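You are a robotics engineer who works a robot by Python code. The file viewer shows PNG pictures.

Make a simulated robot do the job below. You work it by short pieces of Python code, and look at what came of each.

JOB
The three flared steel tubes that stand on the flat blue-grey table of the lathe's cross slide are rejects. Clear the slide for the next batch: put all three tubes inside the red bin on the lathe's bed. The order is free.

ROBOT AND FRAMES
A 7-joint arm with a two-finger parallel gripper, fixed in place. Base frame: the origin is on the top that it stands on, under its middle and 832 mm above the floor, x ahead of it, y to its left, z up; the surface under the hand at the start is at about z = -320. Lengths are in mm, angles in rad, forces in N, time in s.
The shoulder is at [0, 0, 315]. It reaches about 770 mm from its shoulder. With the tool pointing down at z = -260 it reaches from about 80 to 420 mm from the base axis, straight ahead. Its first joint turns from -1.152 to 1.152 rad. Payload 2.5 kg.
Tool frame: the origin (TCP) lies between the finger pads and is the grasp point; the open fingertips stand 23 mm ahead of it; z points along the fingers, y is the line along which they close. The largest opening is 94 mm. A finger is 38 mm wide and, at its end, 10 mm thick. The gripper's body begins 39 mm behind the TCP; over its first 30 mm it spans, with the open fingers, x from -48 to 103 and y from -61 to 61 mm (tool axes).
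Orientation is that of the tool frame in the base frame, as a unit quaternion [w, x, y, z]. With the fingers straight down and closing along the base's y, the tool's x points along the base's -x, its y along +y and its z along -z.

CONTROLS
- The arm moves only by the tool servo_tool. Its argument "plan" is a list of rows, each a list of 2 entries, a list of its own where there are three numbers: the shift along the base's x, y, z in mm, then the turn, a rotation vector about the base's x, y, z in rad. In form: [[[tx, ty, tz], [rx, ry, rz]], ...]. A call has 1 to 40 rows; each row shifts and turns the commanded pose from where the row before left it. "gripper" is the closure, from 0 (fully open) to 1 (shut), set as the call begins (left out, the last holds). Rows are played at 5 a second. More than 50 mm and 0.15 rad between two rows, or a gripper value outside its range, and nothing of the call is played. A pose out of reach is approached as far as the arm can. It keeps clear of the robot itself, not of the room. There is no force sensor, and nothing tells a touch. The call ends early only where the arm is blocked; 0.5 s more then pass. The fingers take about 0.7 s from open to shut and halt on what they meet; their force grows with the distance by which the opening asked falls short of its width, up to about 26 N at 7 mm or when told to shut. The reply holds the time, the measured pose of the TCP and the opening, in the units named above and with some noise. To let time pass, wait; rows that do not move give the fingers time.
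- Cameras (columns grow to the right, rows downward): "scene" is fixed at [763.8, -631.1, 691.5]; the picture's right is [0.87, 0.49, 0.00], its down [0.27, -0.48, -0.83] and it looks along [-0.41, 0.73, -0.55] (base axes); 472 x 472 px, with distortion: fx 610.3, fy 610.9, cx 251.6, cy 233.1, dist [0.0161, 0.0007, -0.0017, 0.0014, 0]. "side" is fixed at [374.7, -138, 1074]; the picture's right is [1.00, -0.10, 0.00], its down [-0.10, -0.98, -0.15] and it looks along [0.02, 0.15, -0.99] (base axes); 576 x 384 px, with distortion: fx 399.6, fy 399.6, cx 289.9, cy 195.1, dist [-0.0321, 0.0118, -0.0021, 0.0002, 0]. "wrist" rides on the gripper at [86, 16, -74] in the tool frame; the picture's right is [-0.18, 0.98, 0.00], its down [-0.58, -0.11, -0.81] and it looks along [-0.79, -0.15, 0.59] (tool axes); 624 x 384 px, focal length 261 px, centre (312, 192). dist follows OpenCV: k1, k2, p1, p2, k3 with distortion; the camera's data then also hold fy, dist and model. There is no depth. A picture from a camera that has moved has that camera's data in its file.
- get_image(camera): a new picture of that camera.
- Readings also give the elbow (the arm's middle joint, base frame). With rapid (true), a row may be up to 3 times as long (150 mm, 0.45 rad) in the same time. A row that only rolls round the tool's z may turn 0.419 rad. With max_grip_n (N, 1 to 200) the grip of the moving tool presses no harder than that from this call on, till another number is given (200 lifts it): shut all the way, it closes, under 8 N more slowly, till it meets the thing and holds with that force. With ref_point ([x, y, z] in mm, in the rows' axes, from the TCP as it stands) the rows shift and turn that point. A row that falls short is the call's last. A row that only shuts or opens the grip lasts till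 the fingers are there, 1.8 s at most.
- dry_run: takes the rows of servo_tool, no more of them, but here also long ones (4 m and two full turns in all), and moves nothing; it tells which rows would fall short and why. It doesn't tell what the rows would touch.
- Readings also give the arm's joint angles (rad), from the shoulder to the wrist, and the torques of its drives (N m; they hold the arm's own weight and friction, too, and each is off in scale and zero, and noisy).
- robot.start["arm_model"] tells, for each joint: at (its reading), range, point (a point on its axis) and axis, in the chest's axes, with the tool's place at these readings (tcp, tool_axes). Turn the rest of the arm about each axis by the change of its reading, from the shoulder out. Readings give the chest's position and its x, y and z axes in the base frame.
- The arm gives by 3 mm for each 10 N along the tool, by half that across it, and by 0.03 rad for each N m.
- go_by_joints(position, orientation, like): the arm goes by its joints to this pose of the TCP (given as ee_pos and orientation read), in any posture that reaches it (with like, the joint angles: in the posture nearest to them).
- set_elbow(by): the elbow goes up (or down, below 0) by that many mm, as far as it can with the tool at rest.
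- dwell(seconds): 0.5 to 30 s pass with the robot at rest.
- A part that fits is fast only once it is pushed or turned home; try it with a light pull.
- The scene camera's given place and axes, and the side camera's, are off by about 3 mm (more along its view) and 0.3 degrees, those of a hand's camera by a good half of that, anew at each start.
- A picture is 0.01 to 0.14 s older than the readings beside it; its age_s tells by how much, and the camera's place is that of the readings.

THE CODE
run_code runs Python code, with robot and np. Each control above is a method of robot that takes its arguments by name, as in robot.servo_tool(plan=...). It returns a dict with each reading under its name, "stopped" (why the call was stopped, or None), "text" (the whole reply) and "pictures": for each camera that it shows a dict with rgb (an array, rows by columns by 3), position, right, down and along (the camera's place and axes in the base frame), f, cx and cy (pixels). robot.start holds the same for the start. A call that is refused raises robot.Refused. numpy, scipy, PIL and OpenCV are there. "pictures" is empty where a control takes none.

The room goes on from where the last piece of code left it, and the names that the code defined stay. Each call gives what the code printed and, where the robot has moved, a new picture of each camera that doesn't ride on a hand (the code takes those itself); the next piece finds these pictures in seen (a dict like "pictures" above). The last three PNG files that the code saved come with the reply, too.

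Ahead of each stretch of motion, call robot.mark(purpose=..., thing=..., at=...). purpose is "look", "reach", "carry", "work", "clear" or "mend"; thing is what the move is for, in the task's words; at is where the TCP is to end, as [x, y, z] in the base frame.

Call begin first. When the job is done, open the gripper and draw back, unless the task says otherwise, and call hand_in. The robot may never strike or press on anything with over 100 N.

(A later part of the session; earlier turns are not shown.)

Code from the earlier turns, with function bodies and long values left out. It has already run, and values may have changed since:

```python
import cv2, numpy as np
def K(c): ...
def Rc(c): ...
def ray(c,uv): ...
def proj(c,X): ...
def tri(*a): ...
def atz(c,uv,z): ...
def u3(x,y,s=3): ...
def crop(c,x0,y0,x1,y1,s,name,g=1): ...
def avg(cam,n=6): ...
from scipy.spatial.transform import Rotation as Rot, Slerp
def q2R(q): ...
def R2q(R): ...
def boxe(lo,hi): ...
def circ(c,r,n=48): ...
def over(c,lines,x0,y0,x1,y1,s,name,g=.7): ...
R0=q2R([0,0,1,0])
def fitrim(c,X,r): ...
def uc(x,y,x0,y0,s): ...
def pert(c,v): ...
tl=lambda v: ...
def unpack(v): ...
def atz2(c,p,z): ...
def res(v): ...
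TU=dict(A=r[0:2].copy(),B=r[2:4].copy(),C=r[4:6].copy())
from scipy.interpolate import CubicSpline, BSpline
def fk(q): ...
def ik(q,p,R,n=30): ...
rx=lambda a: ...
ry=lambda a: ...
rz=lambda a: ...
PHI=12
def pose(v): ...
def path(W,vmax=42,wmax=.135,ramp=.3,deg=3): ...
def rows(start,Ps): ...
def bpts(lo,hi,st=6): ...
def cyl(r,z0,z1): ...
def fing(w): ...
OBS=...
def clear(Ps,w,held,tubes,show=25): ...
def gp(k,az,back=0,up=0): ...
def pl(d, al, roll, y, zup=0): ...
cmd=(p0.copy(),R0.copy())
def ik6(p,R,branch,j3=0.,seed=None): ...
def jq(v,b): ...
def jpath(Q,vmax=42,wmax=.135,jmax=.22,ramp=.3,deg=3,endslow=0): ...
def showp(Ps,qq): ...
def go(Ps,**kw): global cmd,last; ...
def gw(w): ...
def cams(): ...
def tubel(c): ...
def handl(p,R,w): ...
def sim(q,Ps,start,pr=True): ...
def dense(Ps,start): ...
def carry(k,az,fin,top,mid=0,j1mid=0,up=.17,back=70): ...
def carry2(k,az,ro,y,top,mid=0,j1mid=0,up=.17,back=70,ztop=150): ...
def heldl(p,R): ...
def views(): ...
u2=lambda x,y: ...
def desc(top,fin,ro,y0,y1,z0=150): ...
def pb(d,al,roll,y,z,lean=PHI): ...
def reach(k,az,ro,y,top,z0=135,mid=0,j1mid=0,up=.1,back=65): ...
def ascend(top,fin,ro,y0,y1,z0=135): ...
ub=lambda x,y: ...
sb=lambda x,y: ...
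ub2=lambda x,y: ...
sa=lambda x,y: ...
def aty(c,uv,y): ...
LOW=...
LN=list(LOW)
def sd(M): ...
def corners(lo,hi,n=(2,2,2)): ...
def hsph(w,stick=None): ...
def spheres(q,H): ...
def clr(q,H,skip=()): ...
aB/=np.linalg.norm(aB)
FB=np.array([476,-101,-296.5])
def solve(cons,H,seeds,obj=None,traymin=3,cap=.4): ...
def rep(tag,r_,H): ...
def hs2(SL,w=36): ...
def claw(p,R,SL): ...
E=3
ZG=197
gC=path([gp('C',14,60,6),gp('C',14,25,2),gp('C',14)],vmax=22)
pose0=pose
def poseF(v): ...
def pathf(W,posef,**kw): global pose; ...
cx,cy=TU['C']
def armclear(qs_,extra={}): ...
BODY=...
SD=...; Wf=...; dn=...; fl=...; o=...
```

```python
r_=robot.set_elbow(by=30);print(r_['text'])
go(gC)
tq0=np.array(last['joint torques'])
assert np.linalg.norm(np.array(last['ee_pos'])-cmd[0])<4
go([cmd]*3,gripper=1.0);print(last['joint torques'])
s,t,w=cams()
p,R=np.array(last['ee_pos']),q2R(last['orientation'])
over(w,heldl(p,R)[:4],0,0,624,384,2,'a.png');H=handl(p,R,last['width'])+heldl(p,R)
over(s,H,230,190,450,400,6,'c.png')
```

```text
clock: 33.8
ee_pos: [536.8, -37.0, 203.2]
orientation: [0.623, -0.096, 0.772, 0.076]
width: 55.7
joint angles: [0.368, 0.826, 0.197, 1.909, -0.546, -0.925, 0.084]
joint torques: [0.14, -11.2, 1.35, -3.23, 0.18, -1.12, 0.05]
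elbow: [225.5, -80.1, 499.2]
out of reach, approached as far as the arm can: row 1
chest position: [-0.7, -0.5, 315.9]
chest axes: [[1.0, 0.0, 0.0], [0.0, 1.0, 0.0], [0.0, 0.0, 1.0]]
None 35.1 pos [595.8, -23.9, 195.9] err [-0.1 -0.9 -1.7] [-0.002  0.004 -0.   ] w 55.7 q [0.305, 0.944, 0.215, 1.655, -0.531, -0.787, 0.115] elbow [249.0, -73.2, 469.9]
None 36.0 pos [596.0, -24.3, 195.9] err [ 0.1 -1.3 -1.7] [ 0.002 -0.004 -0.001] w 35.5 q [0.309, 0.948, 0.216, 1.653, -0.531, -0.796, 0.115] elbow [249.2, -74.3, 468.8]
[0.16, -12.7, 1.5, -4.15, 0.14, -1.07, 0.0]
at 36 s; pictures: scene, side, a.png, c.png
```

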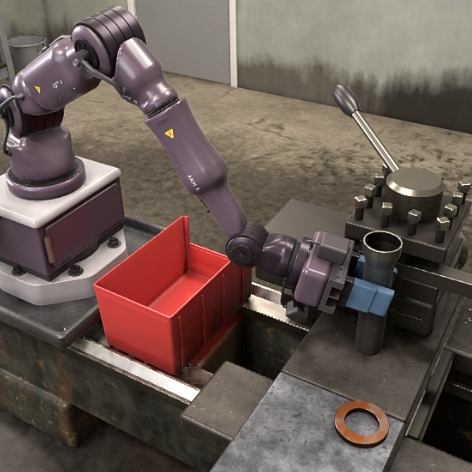

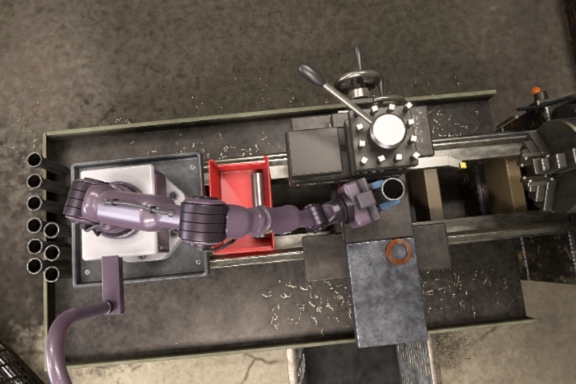

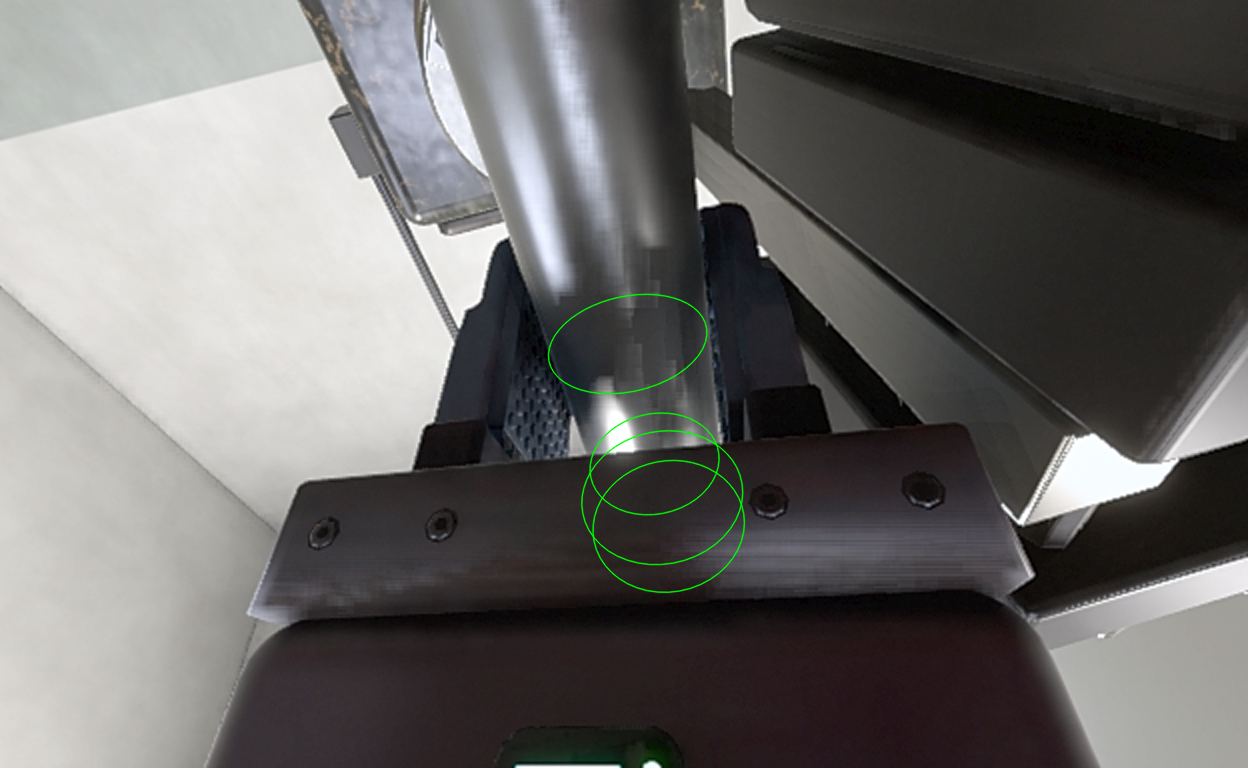

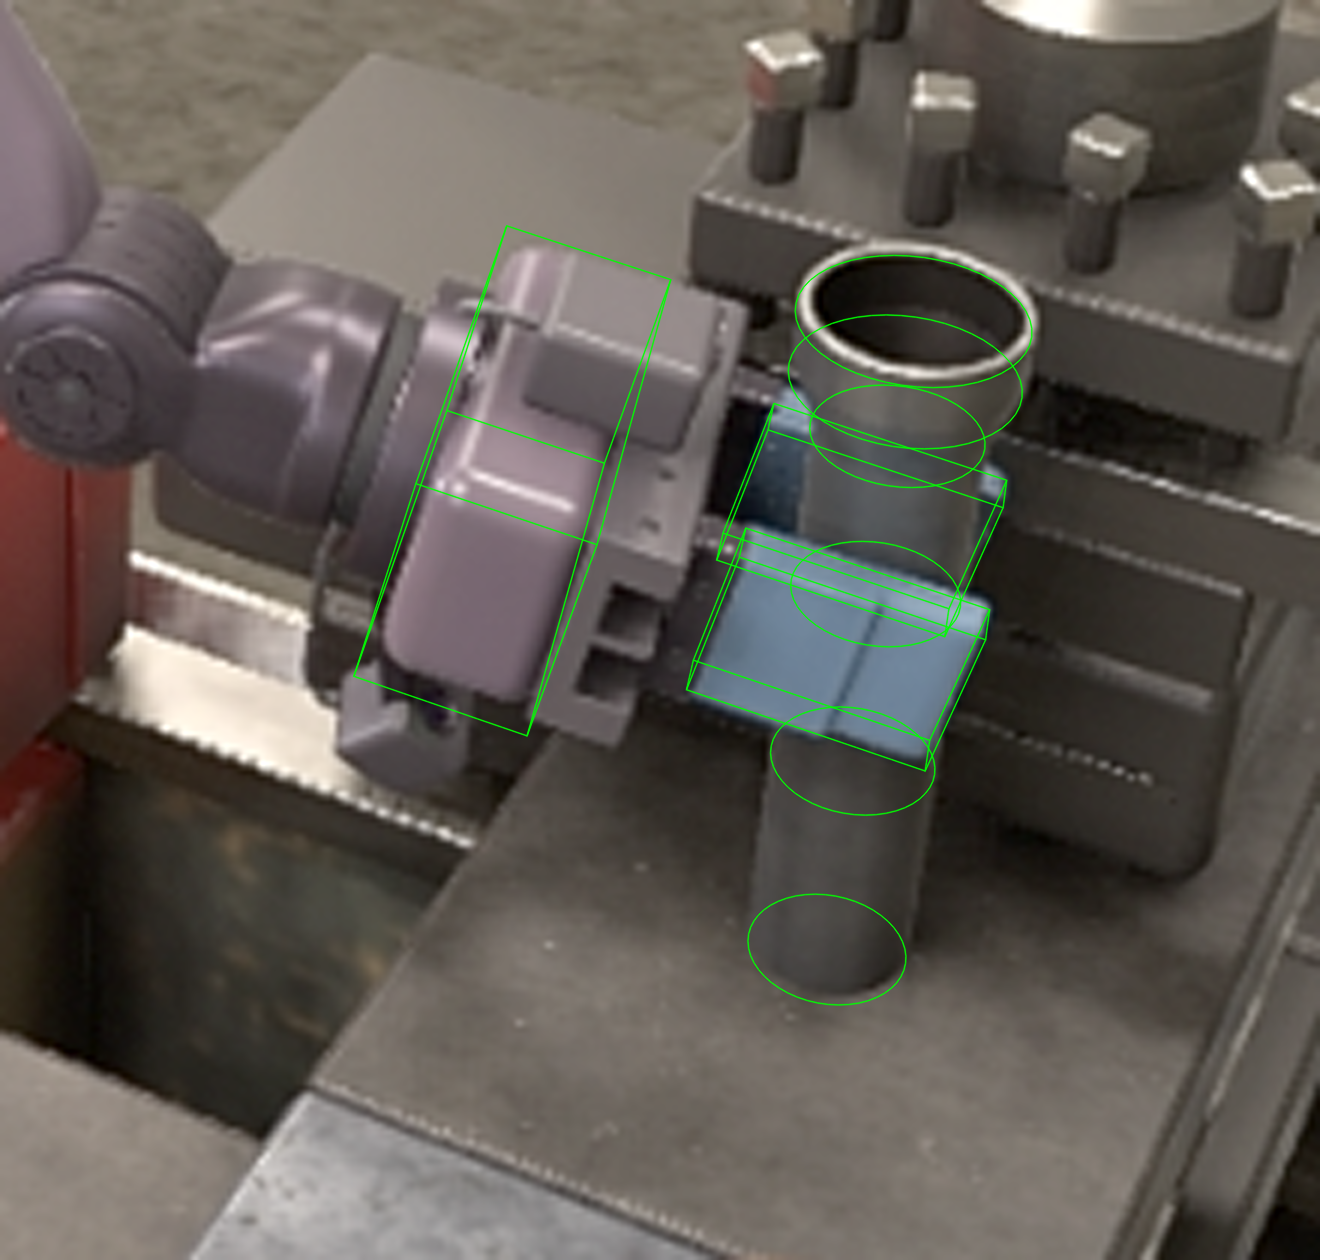

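```python
SD=np.array([555,-165.]);azS=-18
Wf=[[cx,cy,ZG,14,0],[cx-2,cy-3,ZG+30,14,0],[580,-80,ZG+52,5,15],[562,-150,ZG+55,azS*.6,70],[555,-168,ZG+50,azS*.9,130],[*SD,ZG+25,azS,180],[*SD,186,azS,180]]
fl=pathf(Wf,poseF,vmax=30,wmax=.135,ramp=.2);dn=pathf([[*SD,186,azS,180],[*SD,165.5,azS,180]],poseF,vmax=8)
o=sim(last['joint angles'],fl+dn,cmd,False);ac=armclear(o);print(len(fl),o[-1].round(2),o.max(0).round(2),fk(o[-1])[2][3].round(),ac,clear(dn,56,0,'',35))
dr=robot.dry_run(plan=rows(cmd,fl+dn))['text'];print(dr)
assert 'every row' in dr and min(v[0] for v in ac.values())>12
robot.mark(purpose='mend',thing='third flared steel tube (turn it over to grip its plain end)',at=dn[-1][0].round(1).tolist())
go(fl);print(last['joint torques'])
s,t,w=cams()
p,R=np.array(last['ee_pos']),q2R(last['orientation'])
H=handl(p,R,last['width'])+heldl(p,R)+[circ([*SD,93],23.5)]
over(s,H,150,220,400,450,5,'c.png');over(w,heldl(p,R)[:4],0,0,624,384,2,'a.png')
```

```text
28 [ 1.05  1.64  1.05  1.64 -0.64 -1.17  2.26] [ 1.08  1.64  1.09  1.78 -0.52 -0.73  2.26] [ 169. -247.  280.] {'mast': (12.4, 31), 'bin+x': (21.0, 31), 'bin-y': (21.0, 31), 'backlip': (21.0, 31), 'bin': (20.8, 31)} {('hand', 'table'): (13.0, 3), ('hand', 'bin+x'): (19.9, 3), ('hand', 'bin-y'): (19.9, 3), ('hand', 'backlip'): (19.9, 3)}
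every row is in reach
None 42.0 pos [552.9, -162.7, 184.4] err [ 0.7  1.4 -1. ] [-0.     0.001 -0.006] w 35.5 q [0.925, 1.41, 0.855, 1.677, -0.457, -1.285, 2.443] elbow [196.6, -226.2, 344.5]
[-0.08, -12.49, 6.03, -1.81, -1.11, -1.21, -0.02]
at 42 s; pictures: scene, side, c.png, a.png
```

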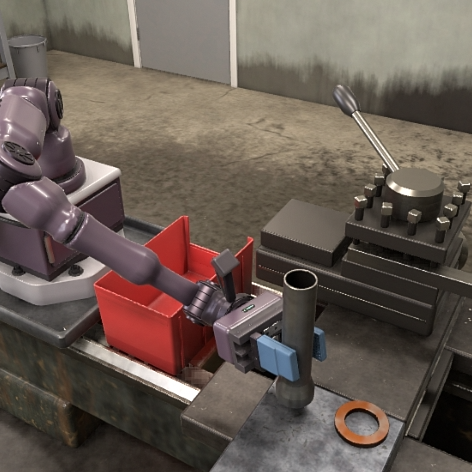

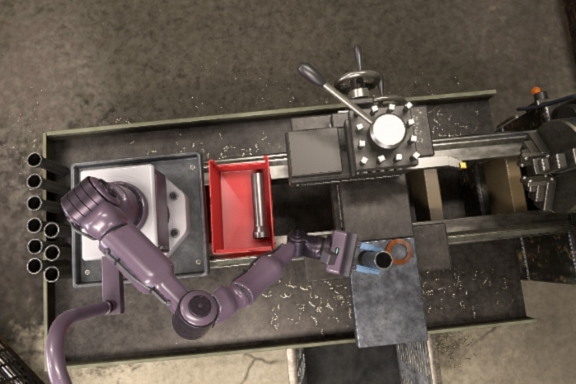

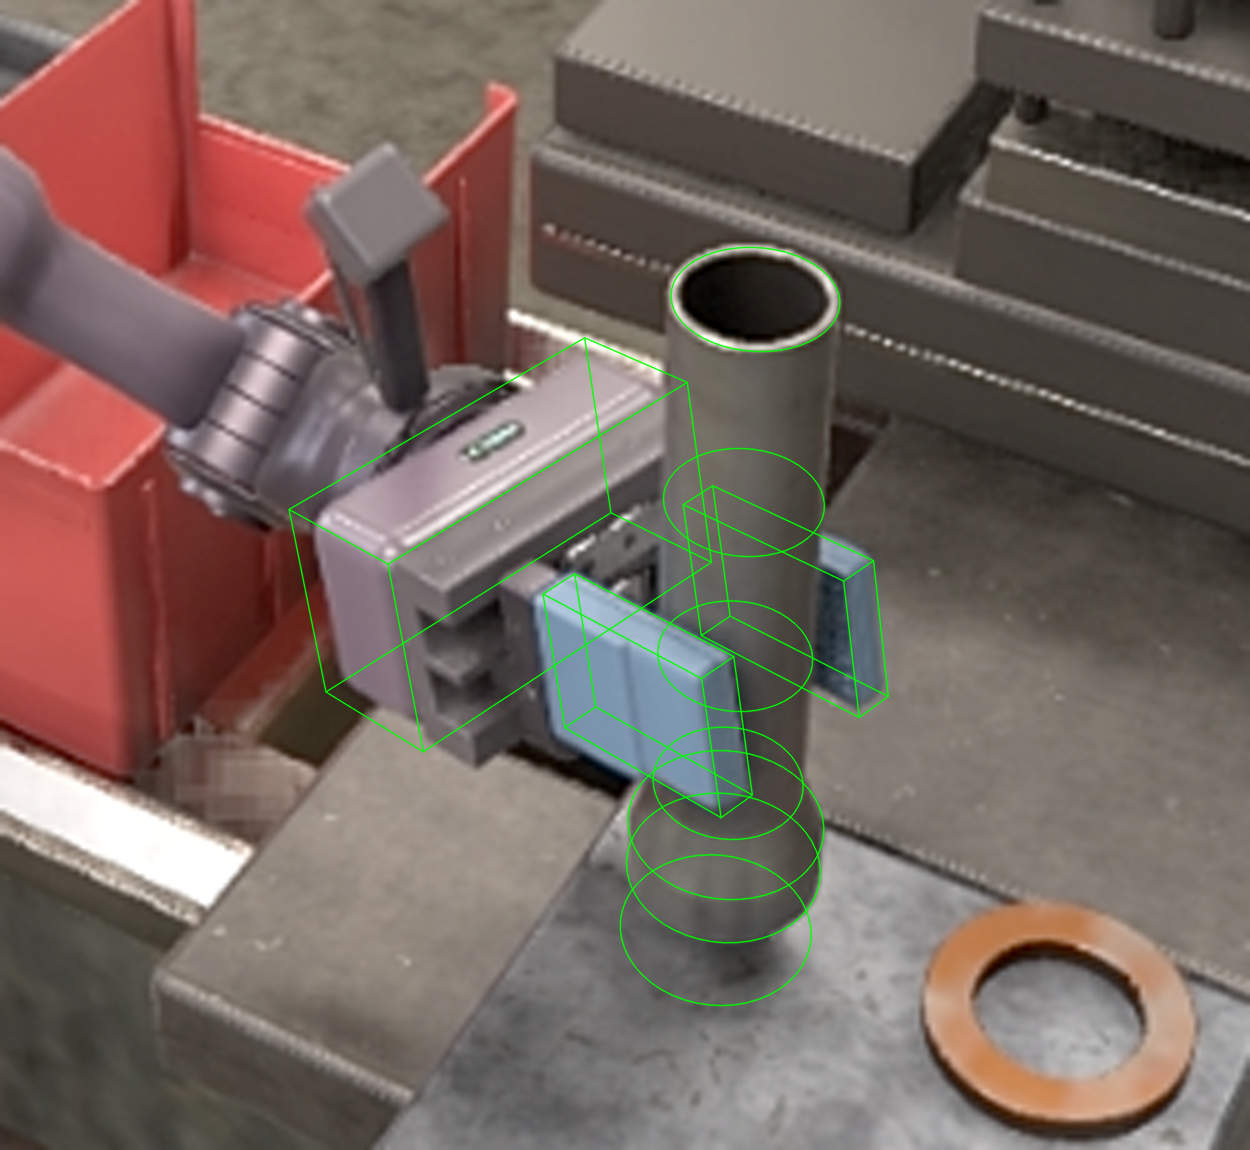

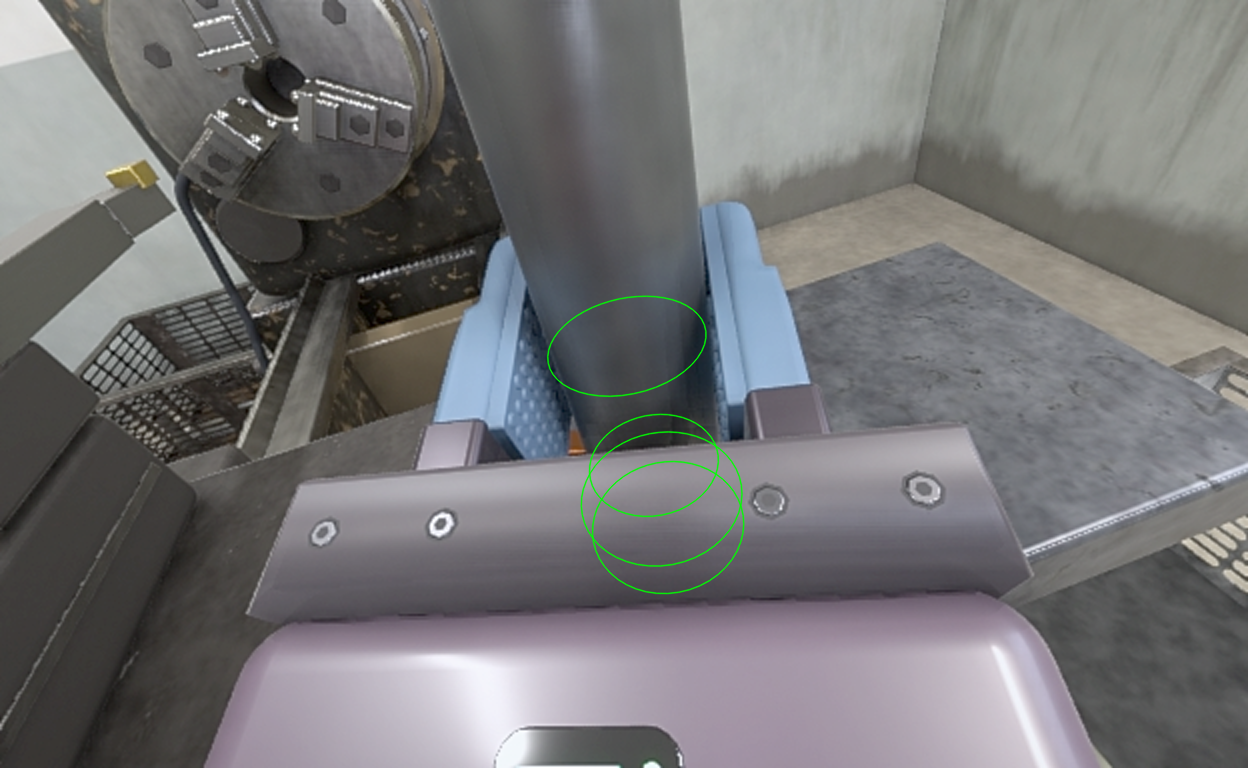

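```python
dn=pathf([[*SD,186,azS,180],[*SD,164.7,azS,180]],poseF,vmax=7)
go(dn);print(last['joint torques'])
qn=np.array(last['joint angles'])
TU['C']=SD+[.5,1.0]
def poseT(v):
    # tool nearly down; v: tcp, camera azimuth, tilt, azimuth of tilt
    x,y,z,ca,tilt,ta=v
    return np.array([x,y,z],float),rz(ta)@ry(-tilt)@rz(ca-180-ta)@R0
def jqT(v,b=1,seed=None):return ik6(*poseT(v),b,seed=seed)
SL=164;zT=93+SL
qtop=jqT([*TU['C'],zT,15,0,-17],seed=np.array([.3,.8,0,.7,0,1.5,2.5]));qpre=jqT([*(TU['C']+[-3,1]),zT+38,15,16,-17],seed=qtop);print(qtop,qpre)
up=pathf([[*SD,164.7,azS,180],[*(SD+[-6,2]),290,azS,180]],poseF);qup=sim(qn,up,cmd,False)[-1];qup1=sim(qn,up,cmd,False)[1]
mid=(qup+qpre)/2;mid[1]-=.12;mid[3]+=.12
tp,qq=jpath([qn,qup1,qup,mid,qpre,qtop],jmax=.24)
def clearC(Ps,w):
    b=(99,0)
    for i,(p,R) in enumerate(Ps):
        M=np.vstack([BODY,fing(w)])@R.T+p;rr=np.linalg.norm(M[:,:2]-TU['C'],axis=1);d=np.hypot(np.maximum(rr-17.8,0),np.maximum(M[:,2]-268,0)).min()
        if d<b[0]:b=(round(d,1),i)
    return b
o=sim(qn,tp,cmd);print(clearC(dense(tp,cmd),80),clear(dense(tp,cmd),80,0,'',30),armclear(o))
print(robot.dry_run(plan=rows(cmd,tp))['text'])
```

```text
None 43.3 pos [553.8, -164.9, 164.6] err [ 1.6 -0.8  0.5] [-0.001  0.002 -0.003] w 35.5 q [0.909, 1.461, 0.829, 1.637, -0.492, -1.299, 2.461] elbow [199.7, -226.0, 328.9]
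[0.07, -11.89, 5.33, -0.99, -0.65, -0.7, -0.04]
[0.287 1.084 0.    0.588 0.    1.469 2.593] [ 0.286  0.786  0.     1.037 -0.003  1.039  2.595]
0 [ 556. -165.  173.] [ 0.92  1.44  0.84  1.65 -0.48 -1.29  2.45] [ 198. -226.  336.]
1 [ 555. -166.  200.] [ 0.94  1.37  0.87  1.7  -0.44 -1.27  2.44] [ 192. -228.  356.]
2 [ 558. -162.  239.] [ 0.97  1.26  0.92  1.77 -0.36 -1.18  2.4 ] [ 182. -228.  391.]
3 [ 568. -153.  249.] [ 0.97  1.18  0.93  1.77 -0.3  -1.03  2.38] [ 179. -221.  414.]
4 [ 576. -146.  243.] [ 0.95  1.14  0.91  1.75 -0.26 -0.88  2.35] [ 180. -214.  426.]
5 [ 583. -141.  233.] [ 0.92  1.1   0.88  1.72 -0.21 -0.73  2.32] [ 183. -207.  435.]
6 [ 588. -139.  223.] [ 0.89  1.07  0.84  1.68 -0.15 -0.58  2.29] [ 186. -198.  444.]
7 [ 591. -140.  213.] [ 0.84  1.02  0.78  1.63 -0.08 -0.42  2.26] [ 191. -186.  455.]
8 [ 592. -144.  206.] [ 0.78  0.97  0.68  1.58  0.01 -0.26  2.23] [ 197. -170.  467.]
9 [ 591. -150.  203.] [ 0.68  0.91  0.54  1.51  0.1  -0.09  2.23] [ 204. -147.  480.]
10 [ 588. -157.  205.] [0.57 0.86 0.37 1.44 0.14 0.1  2.27] [ 212. -123.  490.]
11 [ 584. -163.  213.] [0.46 0.84 0.22 1.36 0.14 0.3  2.35] [ 218. -102.  496.]
12 [ 579. -169.  225.] [0.39 0.83 0.11 1.26 0.11 0.52 2.43] [223. -88. 497.]
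13 [ 573. -172.  241.] [0.34 0.84 0.05 1.14 0.07 0.74 2.5 ] [228. -80. 494.]
14 [ 567. -172.  255.] [0.31 0.88 0.01 1.   0.04 0.97 2.55] [236. -76. 486.]
15 [ 562. -169.  263.] [ 0.29  0.94 -0.    0.84  0.02  1.19  2.58] [247. -75. 470.]
16 [ 559. -166.  261.] [ 0.29  1.01 -0.01  0.71  0.01  1.35  2.59] [258. -76. 451.]
17 [ 556. -164.  256.] [ 0.28  1.06 -0.01  0.62  0.01  1.44  2.59] [265. -77. 436.]
18 [ 555. -164.  254.] [ 0.28  1.08 -0.01  0.59  0.01  1.47  2.59] [267. -78. 431.]
(np.float64(0.0), 9) {('hand', 'table'): (16.2, 0), ('hand', 'bin+x'): (20.1, 0), ('hand', 'bin-y'): (20.1, 0), ('hand', 'backlip'): (20.1, 0)} {'bin+x': (24.5, 0), 'bin-y': (24.5, 0), 'backlip': (24.5, 0), 'bin': (24.2, 0), 'mast': (43.1, 0)}
every row is in reach
at 43 s; pictures: scene, side
```

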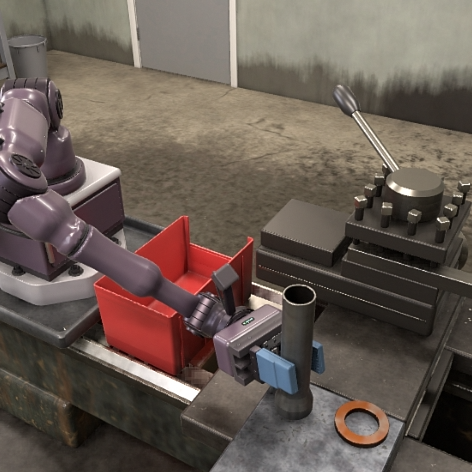

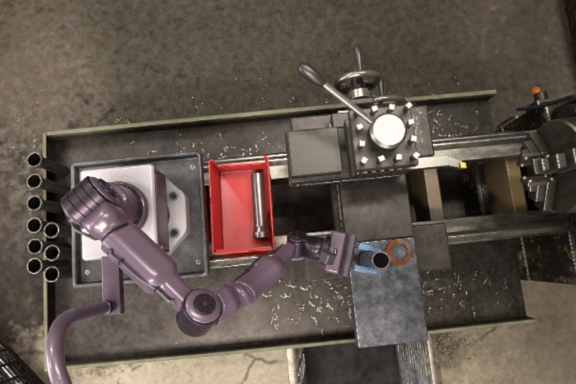

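```python
def hq(q): return np.r_[fk(q)[0],q[2],q[4:]]
def hsolve(h,q):
    q=q.copy();q[2]=h[3];q[4:]=h[4:]
    for _ in range(40):
        p,_,ps,ax=fk(q);e=h[:3]-p
        if np.linalg.norm(e)<.01:break
        J=np.cross(ax,p-ps).T[:,[0,1,3]];d=np.linalg.solve(J.T@J+np.eye(3),J.T@e);q[[0,1,3]]+=d*min(1,.15/np.abs(d).max())
    return q
def timed(qs_,vmax,wmax,jmax,ramp,tip=0):
    Ps=[fk(q)[:2] for q in qs_]
    d=np.array([max(np.linalg.norm(b[0]-a[0])/vmax,np.linalg.norm(b[0]-a[0]+tip*(b[1]-a[1])[:,2])/vmax,Rot.from_matrix(b[1]@a[1].T).magnitude()/wmax,np.abs(qb-qa).max()/jmax) for a,b,qa,qb in zip(Ps,Ps[1:],qs_,qs_[1:])])
    s=np.r_[0,np.cumsum(d)];n=max(2,int(np.ceil(s[-1]/(1-ramp/2)+.3)))
    tt=np.linspace(0,1,1001);vel=np.clip(np.minimum(tt/(ramp*.4),(1-tt)/(ramp*.6)),0,1);c=np.cumsum(vel);c=(c-c[0])/(c[-1]-c[0])
    qq=np.array([[np.interp(np.interp((i+1)/n,tt,c)*s[-1],s,qs_[:,j]) for j in range(7)] for i in range(n)])
    return [fk(q)[:2] for q in qq],qq
def hpath(H,q,vmax=42,wmax=.135,jmax=.22,ramp=.3,deg=3,tip=0):
    H=np.array(H,float);k=min(deg,len(H)-1);kn=np.r_[[0]*k,np.linspace(0,1,len(H)-k+1),[1]*k];sp=BSpline(kn,H,k)
    qs_=[]
    for u in np.linspace(0,1,160):q=hsolve(sp(u),q);qs_.append(q)
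    return timed(np.array(qs_),vmax,wmax,jmax,ramp,tip)
qn=ik(np.array(last['joint angles']),*cmd)
mid=(hq(qup)+hq(qpre))/2;mid[:3]=[545,-163,310]
h1=hq(qup);h1[:3]=[545,-163,285]
tp,qq=hpath([hq(qn),hq(qup1),h1,mid,hq(qpre),hq(qtop)],qn,jmax=.24)
o=sim(qn,tp,cmd);print(clearC(dense(tp,cmd),80),clear(dense(tp,cmd),80,0,'',30),armclear(o))
print(robot.dry_run(plan=rows(cmd,tp))['text'])
```

```text
0 [ 555. -165.  173.] [ 0.92  1.44  0.84  1.66 -0.48 -1.29  2.46] [ 198. -226.  337.]
1 [ 553. -165.  198.] [ 0.94  1.37  0.87  1.71 -0.44 -1.27  2.44] [ 191. -229.  356.]
2 [ 551. -164.  237.] [ 0.99  1.26  0.92  1.79 -0.37 -1.2   2.41] [ 179. -230.  391.]
3 [ 549. -164.  267.] [ 1.03  1.12  0.93  1.84 -0.31 -1.06  2.38] [ 163. -226.  430.]
4 [ 549. -164.  280.] [ 1.04  1.03  0.93  1.86 -0.27 -0.92  2.34] [ 152. -218.  457.]
5 [ 548. -163.  288.] [ 1.05  0.94  0.92  1.86 -0.22 -0.78  2.31] [ 144. -207.  480.]
6 [ 548. -163.  293.] [ 1.04  0.85  0.89  1.85 -0.15 -0.63  2.27] [ 139. -193.  500.]
7 [ 548. -163.  297.] [ 1.    0.77  0.84  1.82 -0.07 -0.47  2.23] [ 137. -175.  519.]
8 [ 549. -163.  299.] [ 0.92  0.69  0.75  1.78  0.04 -0.3   2.19] [ 139. -153.  535.]
9 [ 549. -163.  300.] [ 0.8   0.61  0.59  1.72  0.15 -0.12  2.16] [ 145. -126.  547.]
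10 [ 549. -163.  300.] [0.62 0.57 0.38 1.64 0.21 0.08 2.19] [155. -98. 554.]
11 [ 550. -163.  299.] [0.47 0.57 0.19 1.55 0.19 0.27 2.29] [166. -78. 554.]
12 [ 551. -163.  297.] [0.38 0.6  0.08 1.45 0.15 0.46 2.38] [179. -68. 548.]
13 [ 552. -163.  294.] [0.33 0.65 0.03 1.33 0.11 0.65 2.45] [192. -65. 538.]
14 [ 552. -163.  289.] [ 0.3   0.72 -0.01  1.19  0.08  0.84  2.5 ] [208. -65. 523.]
15 [ 553. -163.  282.] [ 0.28  0.8  -0.03  1.04  0.06  1.04  2.54] [226. -66. 503.]
16 [ 554. -164.  272.] [ 0.27  0.91 -0.04  0.87  0.05  1.22  2.57] [244. -69. 478.]
17 [ 555. -164.  262.] [ 0.27  1.   -0.04  0.71  0.04  1.37  2.58] [258. -73. 453.]
18 [ 555. -164.  256.] [ 0.27  1.06 -0.05  0.62  0.04  1.45  2.58] [265. -76. 437.]
19 [ 555. -164.  254.] [ 0.27  1.08 -0.04  0.59  0.04  1.47  2.58] [267. -76. 431.]
(np.float64(10.4), 18) {('hand', 'table'): (16.4, 0), ('hand', 'bin+x'): (19.4, 1), ('hand', 'bin-y'): (19.4, 1), ('hand', 'backlip'): (19.4, 1)} {'bin+x': (23.6, 0), 'bin-y': (23.6, 0), 'backlip': (23.6, 0), 'bin': (23.3, 0), 'mast': (43.0, 0)}
every row is in reach
at 43 s; pictures: scene, side
```

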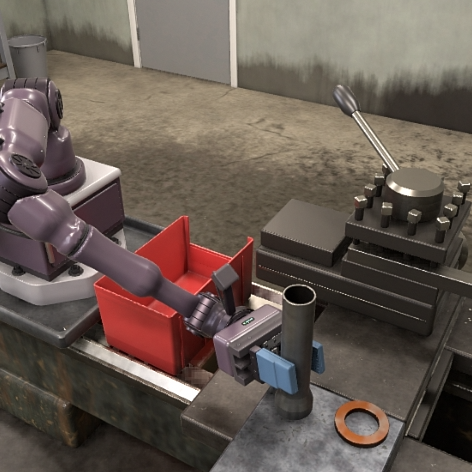

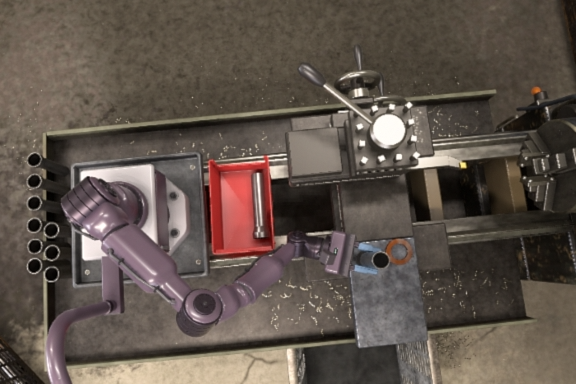

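```python
mid[:3]=[540,-163,350];h1[:3]=[545,-163,300]
tp,qq=hpath([hq(qn),hq(qup1),h1,mid,hq(qpre),hq(qtop)],qn,jmax=.22)
o=sim(qn,tp,cmd,False);cc=clearC(dense(tp,cmd),84);print(cc,clear(dense(tp,cmd),84,0,'',30),armclear(o),o.max(0),o[-1])
dr=robot.dry_run(plan=rows(cmd,[cmd]*3+tp))['text'];print(dr)
assert cc[0]>17 and 'every row' in dr
robot.mark(purpose='mend',thing='third flared steel tube (grip its plain end from above)',at=tp[-1][0].round(1).tolist())
go([cmd]*3+tp,gripper=gw(84));print(last['joint torques'])
s,t,w=cams()
p,R=np.array(last['ee_pos']),q2R(last['orientation'])
Lc=[circ([*TU['C'],z],rad) for z,rad in ((268,17.8),(235,17.8),(122,17.8),(93,23.5))]
over(s,handl(p,R,last['width'])+Lc,200,200,400,450,5,'c.png');over(w,Lc,0,0,624,384,2,'a.png')
```

```text
(np.float64(18.1), 10) {('hand', 'table'): (16.6, 0), ('hand', 'bin+x'): (19.4, 1), ('hand', 'bin-y'): (19.4, 1), ('hand', 'backlip'): (19.4, 1)} {'bin+x': (23.7, 0), 'bin-y': (23.7, 0), 'backlip': (23.7, 0), 'bin': (23.4, 0), 'mast': (43.1, 0)} [1.062 1.437 0.944 1.873 0.237 1.469 2.577] [ 0.269  1.084 -0.06   0.588  0.053  1.469  2.577]
every row is in reach
None 48.7 pos [556.5, -162.7, 257.2] err [1.  1.3 0.2] [ 0.002 -0.002  0.001] w 83.8 q [0.284, 1.091, -0.009, 0.572, 0.01, 1.477, 2.588] elbow [265.3, -78.8, 428.1]
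[-0.2, -14.1, 0.26, -5.06, 0.12, 0.08, -0.03]
at 49 s; pictures: scene, side, c.png, a.png
```

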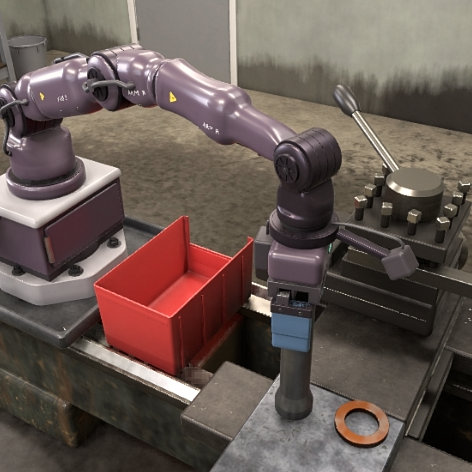

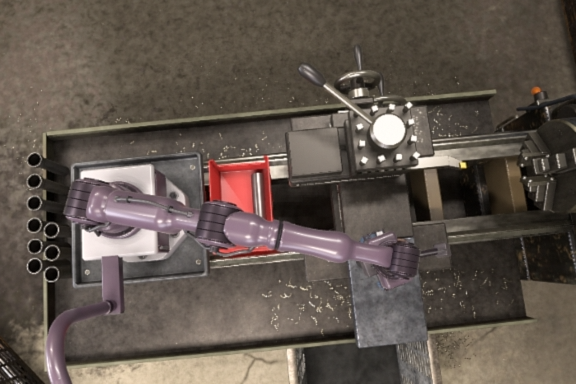

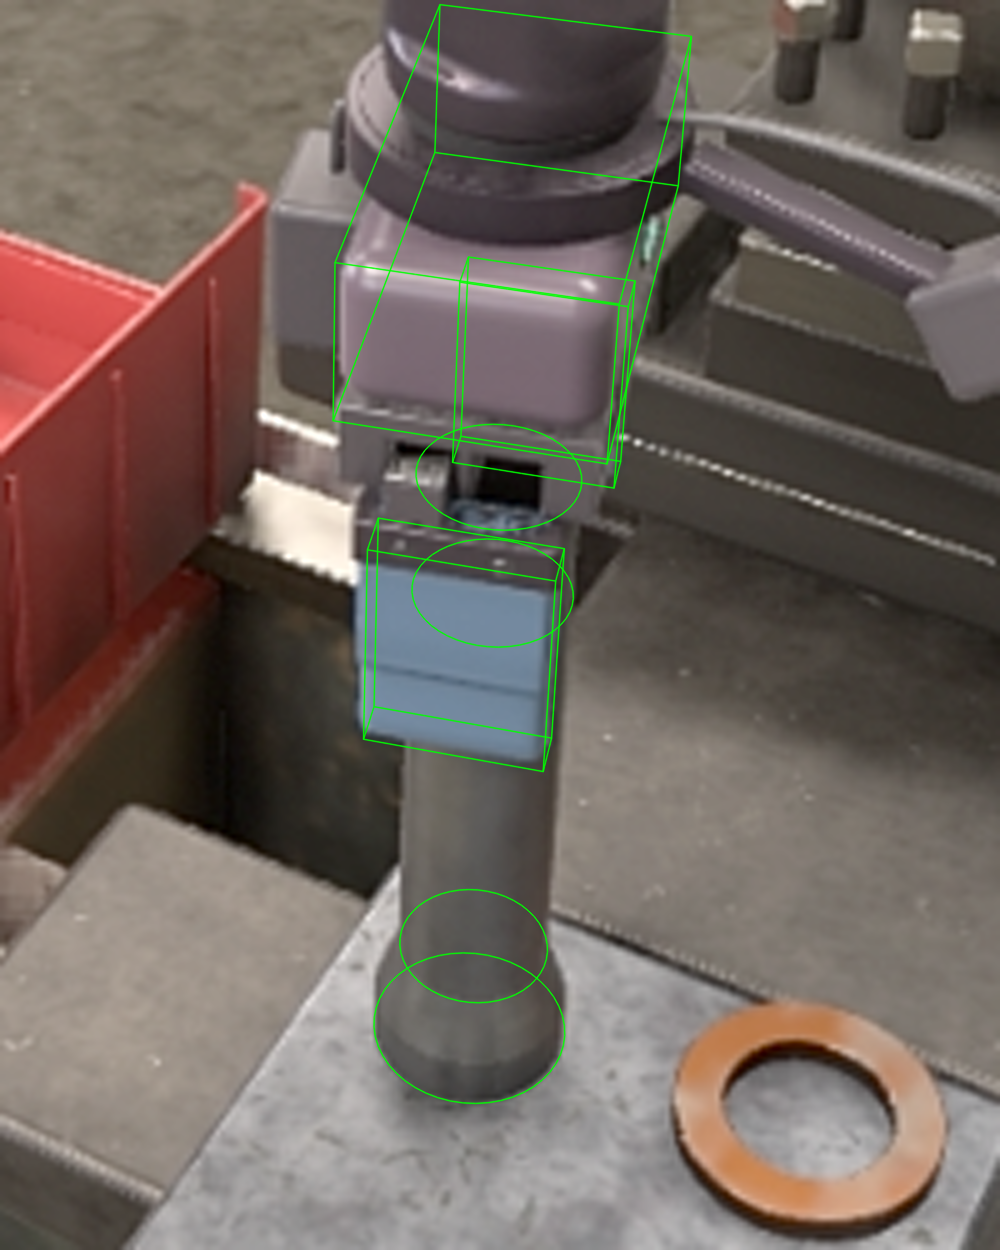

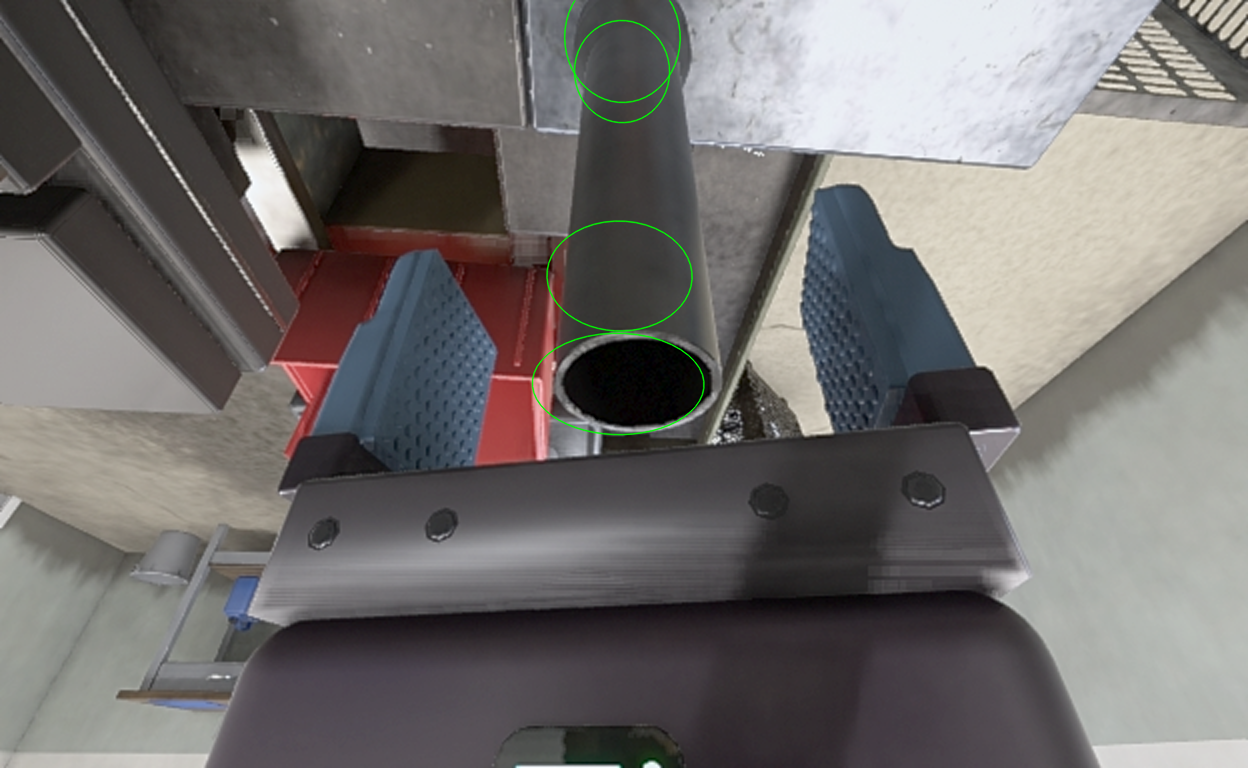

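```python
c_=atz(w,u2(637,381),268);print(c_,c_-p)
dxy=np.r_[(c_-p)[:2],0];dxy[0]*=.5
g=(cmd[0]+dxy,cmd[1])
go([g,g]);go([g]*4,gripper=1.0);print(last['joint torques'])
s,t,w=cams()
def stickl(p,R,SL=SL): return [circ([0,0,z],rad)@R.T+p for z,rad in ((SL-175,17.8),(23,17.8),(SL-29,17.8),(SL-15,23.5),(SL,23.5))]
p,R=np.array(last['ee_pos']),q2R(last['orientation'])
over(w,stickl(p,R),0,0,624,384,2,'a.png');wS0=w
HS=hs2(SL)
# rake poses
def rake(g,daz,roll,seed=np.array([.78,2.0,0,.8,1.5,1.1,2.1]),hB_=22):
    return solve([('eq',lambda p,R:np.r_[(claw(p,R,SL)-g)/100,R[2,0]+.89*np.sin(np.radians(roll))]),('ineq',lambda p,R:np.r_[np.radians(hB_+daz)-np.arctan2(R[1,2],R[0,2])])],HS,[seed])
g=FB+aB*28;g[2]=-279
r0=rake(g,22,14);rep('contact',r0,HS)
for back in (60,100,160):
    p,R=fk(r0.x[:7])[:2];d=R[:,2].copy();d[2]=0;d/=np.linalg.norm(d)
    rep(back,rake(g-d*back+[0,0,10],25,8),HS)
for pos in ((330,-290,290),(310,-290,100),(300,-290,-100)):
    print(pos,jqT([*pos,-15,0,0],seed=np.array([.7,.6,0,1.6,0,.9,2.7])))
```

```text
[ 559.  -167.7  268. ] [ 2.5 -5.  10.8]
None 49.4 pos [558.1, -168.8, 258.5] err [1.4 0.2 1.5] [ 0.004 -0.001  0.003] w 83.8 q [0.293, 1.112, -0.009, 0.532, 0.012, 1.496, 2.58] elbow [268.8, -81.0, 425.4]
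None 51.0 pos [557.4, -169.6, 257.1] err [ 0.7 -0.6  0.1] [-0.     0.002  0.003] w 35.2 q [0.291, 1.117, -0.01, 0.524, 0.01, 1.504, 2.581] elbow [270.7, -80.5, 422.1]
[0.09, -14.46, -0.13, -4.91, -0.08, -0.04, -0.01]
contact clear 2.5 [ 0.78  2.03 -0.    0.74  1.48  1.12  2.23] tcp [ 396. -178. -186.] W [ 278. -277. -111.] z [ 0.69  0.58 -0.44] y [-0.48 -0.09 -0.87] {'bedwall': 2.5, 'bin': 26.4, 'tray': 44.7}
60 clear 19.7 [ 0.96  2.03 -0.    0.79  1.4   1.21  2.05] tcp [ 342. -215. -184.] W [ 217. -310. -118.] z [ 0.74  0.56 -0.39] y [-0.39 -0.12 -0.91] {'bedwall': 19.7}
100 clear 31.7 [ 1.09  2.03 -0.02  1.03  1.64  1.25  1.78] tcp [ 289. -212. -194.] W [ 139. -274. -139.] z [ 0.87  0.37 -0.32] y [-0.34 -0.   -0.94] {'bedwall': 31.7}
160 clear 40.0 [ 1.08  2.03 -0.24  0.86  1.59  1.39  1.97] tcp [ 256. -266. -184.] W [ 121. -346. -119.] z [ 0.79  0.47 -0.38] y [-0.4  -0.08 -0.92] {'trayrim': 40.6}
(330, -290, 290) [0.721 0.464 0.    1.571 0.    1.106 2.682]
(310, -290, 100) [ 0.752  0.799  0.     1.749 -0.     0.593  2.651]
(300, -290, -100) [ 0.769  1.369  0.     1.462 -0.     0.311  2.635]
at 51 s; pictures: scene, side, a.png
```

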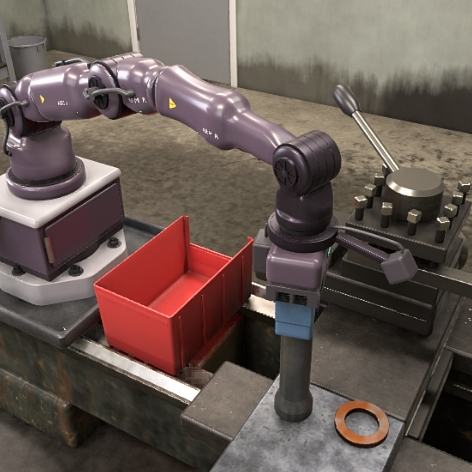

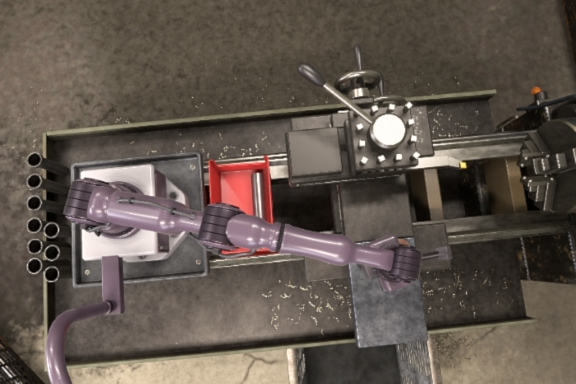

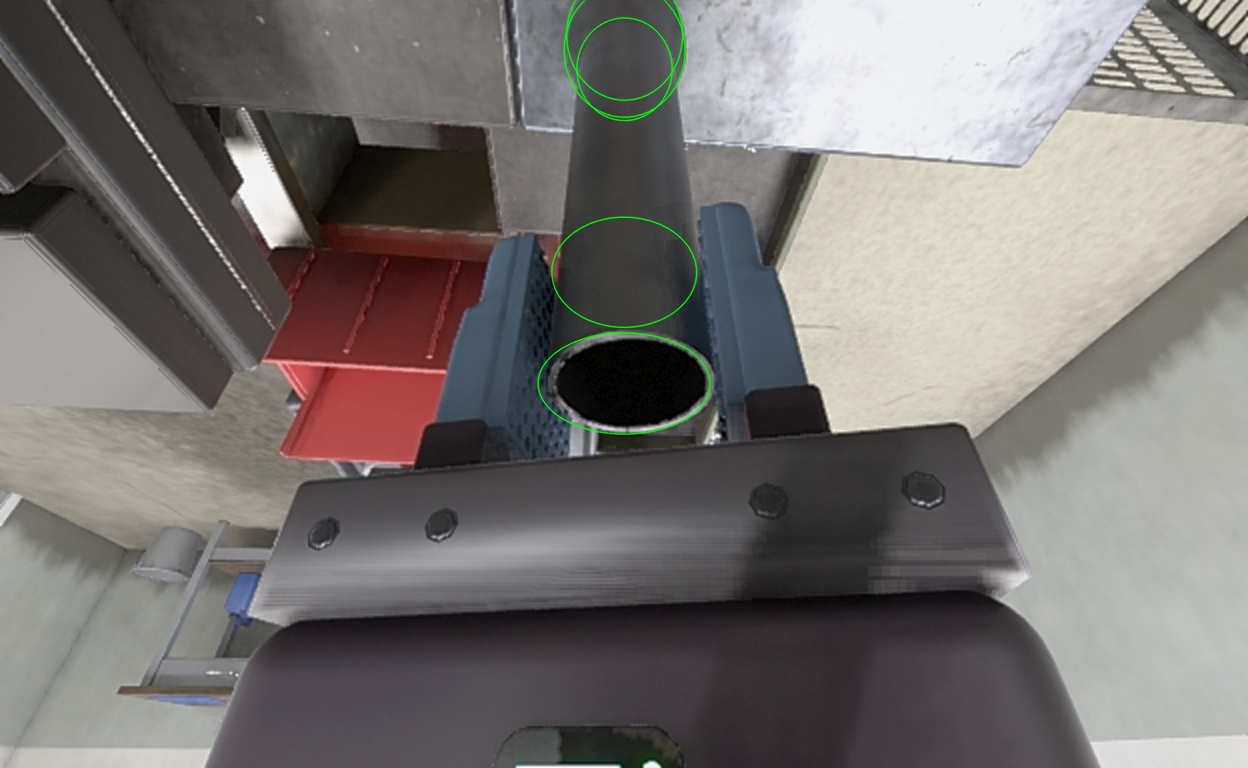

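```python
def pclear(qs_,H,lim=40):
    best={}
    for i,q in enumerate(qs_):
        M,r_=spheres(q,H);D=sd(M)-r_[:,None]
        for j,n in enumerate(LN):
            if D[:,j].min()<best.get(n,(lim,))[0]:best[n]=(round(float(D[:,j].min()),1),i)
    return best
LOW['mast']=([-60,-300,60],[45,-95,260]);LO=np.array([v[0] for v in LOW.values()],float);HI=np.array([v[1] for v in LOW.values()],float);LN=list(LOW)
dnS=pathf([[*cmd[0],15,0,0],[cmd[0][0]-8,cmd[0][1],290,13,0,0],[470,-240,305,3,0,0],[330,-290,290,-14,0,0],[300,-290,130,-22,0,0],[295,-290,-90,-24,0,0]],poseT,vmax=36,ramp=.3)
o=sim(last['joint angles'],dnS,cmd);pc=pclear(o[1:],HS,60);print(pc)
dr=robot.dry_run(plan=rows(cmd,dnS))['text'];print(dr)
assert 'every row' in dr and min(v[0] for k,v in pc.items() if k!='table')>25
robot.mark(purpose='mend',thing='second flared steel tube (bring the third down as a rake)',at=dnS[-1][0].round(1).tolist())
go(dnS);print(last['joint torques'])
s,t,w=cams();p,R=np.array(last['ee_pos']),q2R(last['orientation'])
over(w,stickl(p,R),0,0,624,384,2,'a.png',.6);wd0=w
```

```text
0 [ 555. -170.  261.] [ 0.29  1.09 -0.01  0.55  0.01  1.5   2.59] [267. -81. 429.]
1 [ 543. -176.  276.] [ 0.31  1.02 -0.02  0.64  0.01  1.48  2.6 ] [257. -82. 449.]
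2 [ 519. -194.  289.] [ 0.35  0.91 -0.03  0.81  0.02  1.43  2.61] [238. -87. 478.]
3 [ 491. -215.  294.] [ 0.39  0.81 -0.04  0.96  0.03  1.37  2.61] [218. -91. 502.]
4 [ 462. -233.  296.] [ 0.44  0.73 -0.06  1.1   0.04  1.31  2.61] [199. -94. 520.]
5 [ 431. -250.  295.] [ 0.48  0.66 -0.08  1.23  0.05  1.25  2.62] [181. -96. 536.]
6 [ 400. -263.  289.] [ 0.52  0.59 -0.1   1.36  0.06  1.19  2.62] [164. -96. 548.]
7 [ 370. -274.  274.] [ 0.55  0.55 -0.12  1.48  0.07  1.11  2.62] [152. -97. 556.]
8 [ 346. -282.  250.] [ 0.58  0.54 -0.14  1.59  0.09  1.02  2.62] [ 146. -100.  558.]
9 [ 330. -286.  220.] [ 0.6   0.56 -0.15  1.67  0.1   0.92  2.63] [ 148. -106.  555.]
10 [ 319. -288.  187.] [ 0.62  0.61 -0.15  1.72  0.12  0.82  2.63] [ 155. -115.  546.]
11 [ 312. -289.  153.] [ 0.63  0.67 -0.15  1.76  0.14  0.73  2.63] [ 165. -126.  533.]
12 [ 307. -289.  119.] [ 0.65  0.74 -0.14  1.77  0.16  0.64  2.62] [ 176. -138.  517.]
13 [ 304. -290.   84.] [ 0.66  0.83 -0.13  1.77  0.17  0.56  2.62] [ 186. -150.  498.]
14 [ 301. -290.   49.] [ 0.68  0.92 -0.11  1.75  0.19  0.49  2.61] [ 196. -162.  476.]
15 [ 299. -290.   15.] [ 0.69  1.01 -0.1   1.71  0.2   0.43  2.61] [ 205. -174.  450.]
16 [ 297. -290.  -20.] [ 0.71  1.11 -0.09  1.66  0.21  0.38  2.61] [ 213. -184.  423.]
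17 [ 296. -290.  -52.] [ 0.71  1.21 -0.08  1.6   0.22  0.34  2.61] [ 218. -192.  396.]
18 [ 295. -290.  -75.] [ 0.72  1.28 -0.07  1.55  0.22  0.32  2.61] [ 221. -196.  375.]
19 [ 295. -290.  -88.] [ 0.72  1.32 -0.07  1.52  0.22  0.31  2.61] [ 222. -198.  363.]
20 [ 295. -290.  -93.] [ 0.72  1.33 -0.07  1.51  0.22  0.31  2.61] [ 222. -199.  359.]
{'table': (12.3, 0), 'tray': (57.0, 19), 'mast': (59.4, 19)}
every row is in reach
None 55.7 pos [293.9, -290.1, -91.4] err [-1.1 -0.1 -1.4] [-0.002  0.002  0.004] w 35.2 q [0.73, 1.339, -0.063, 1.501, 0.199, 0.307, 2.623] elbow [221.6, -197.9, 357.5]
[-0.09, -12.94, -0.28, -2.35, 0.02, 0.0, -0.04]
at 56 s; pictures: scene, side, a.png
```

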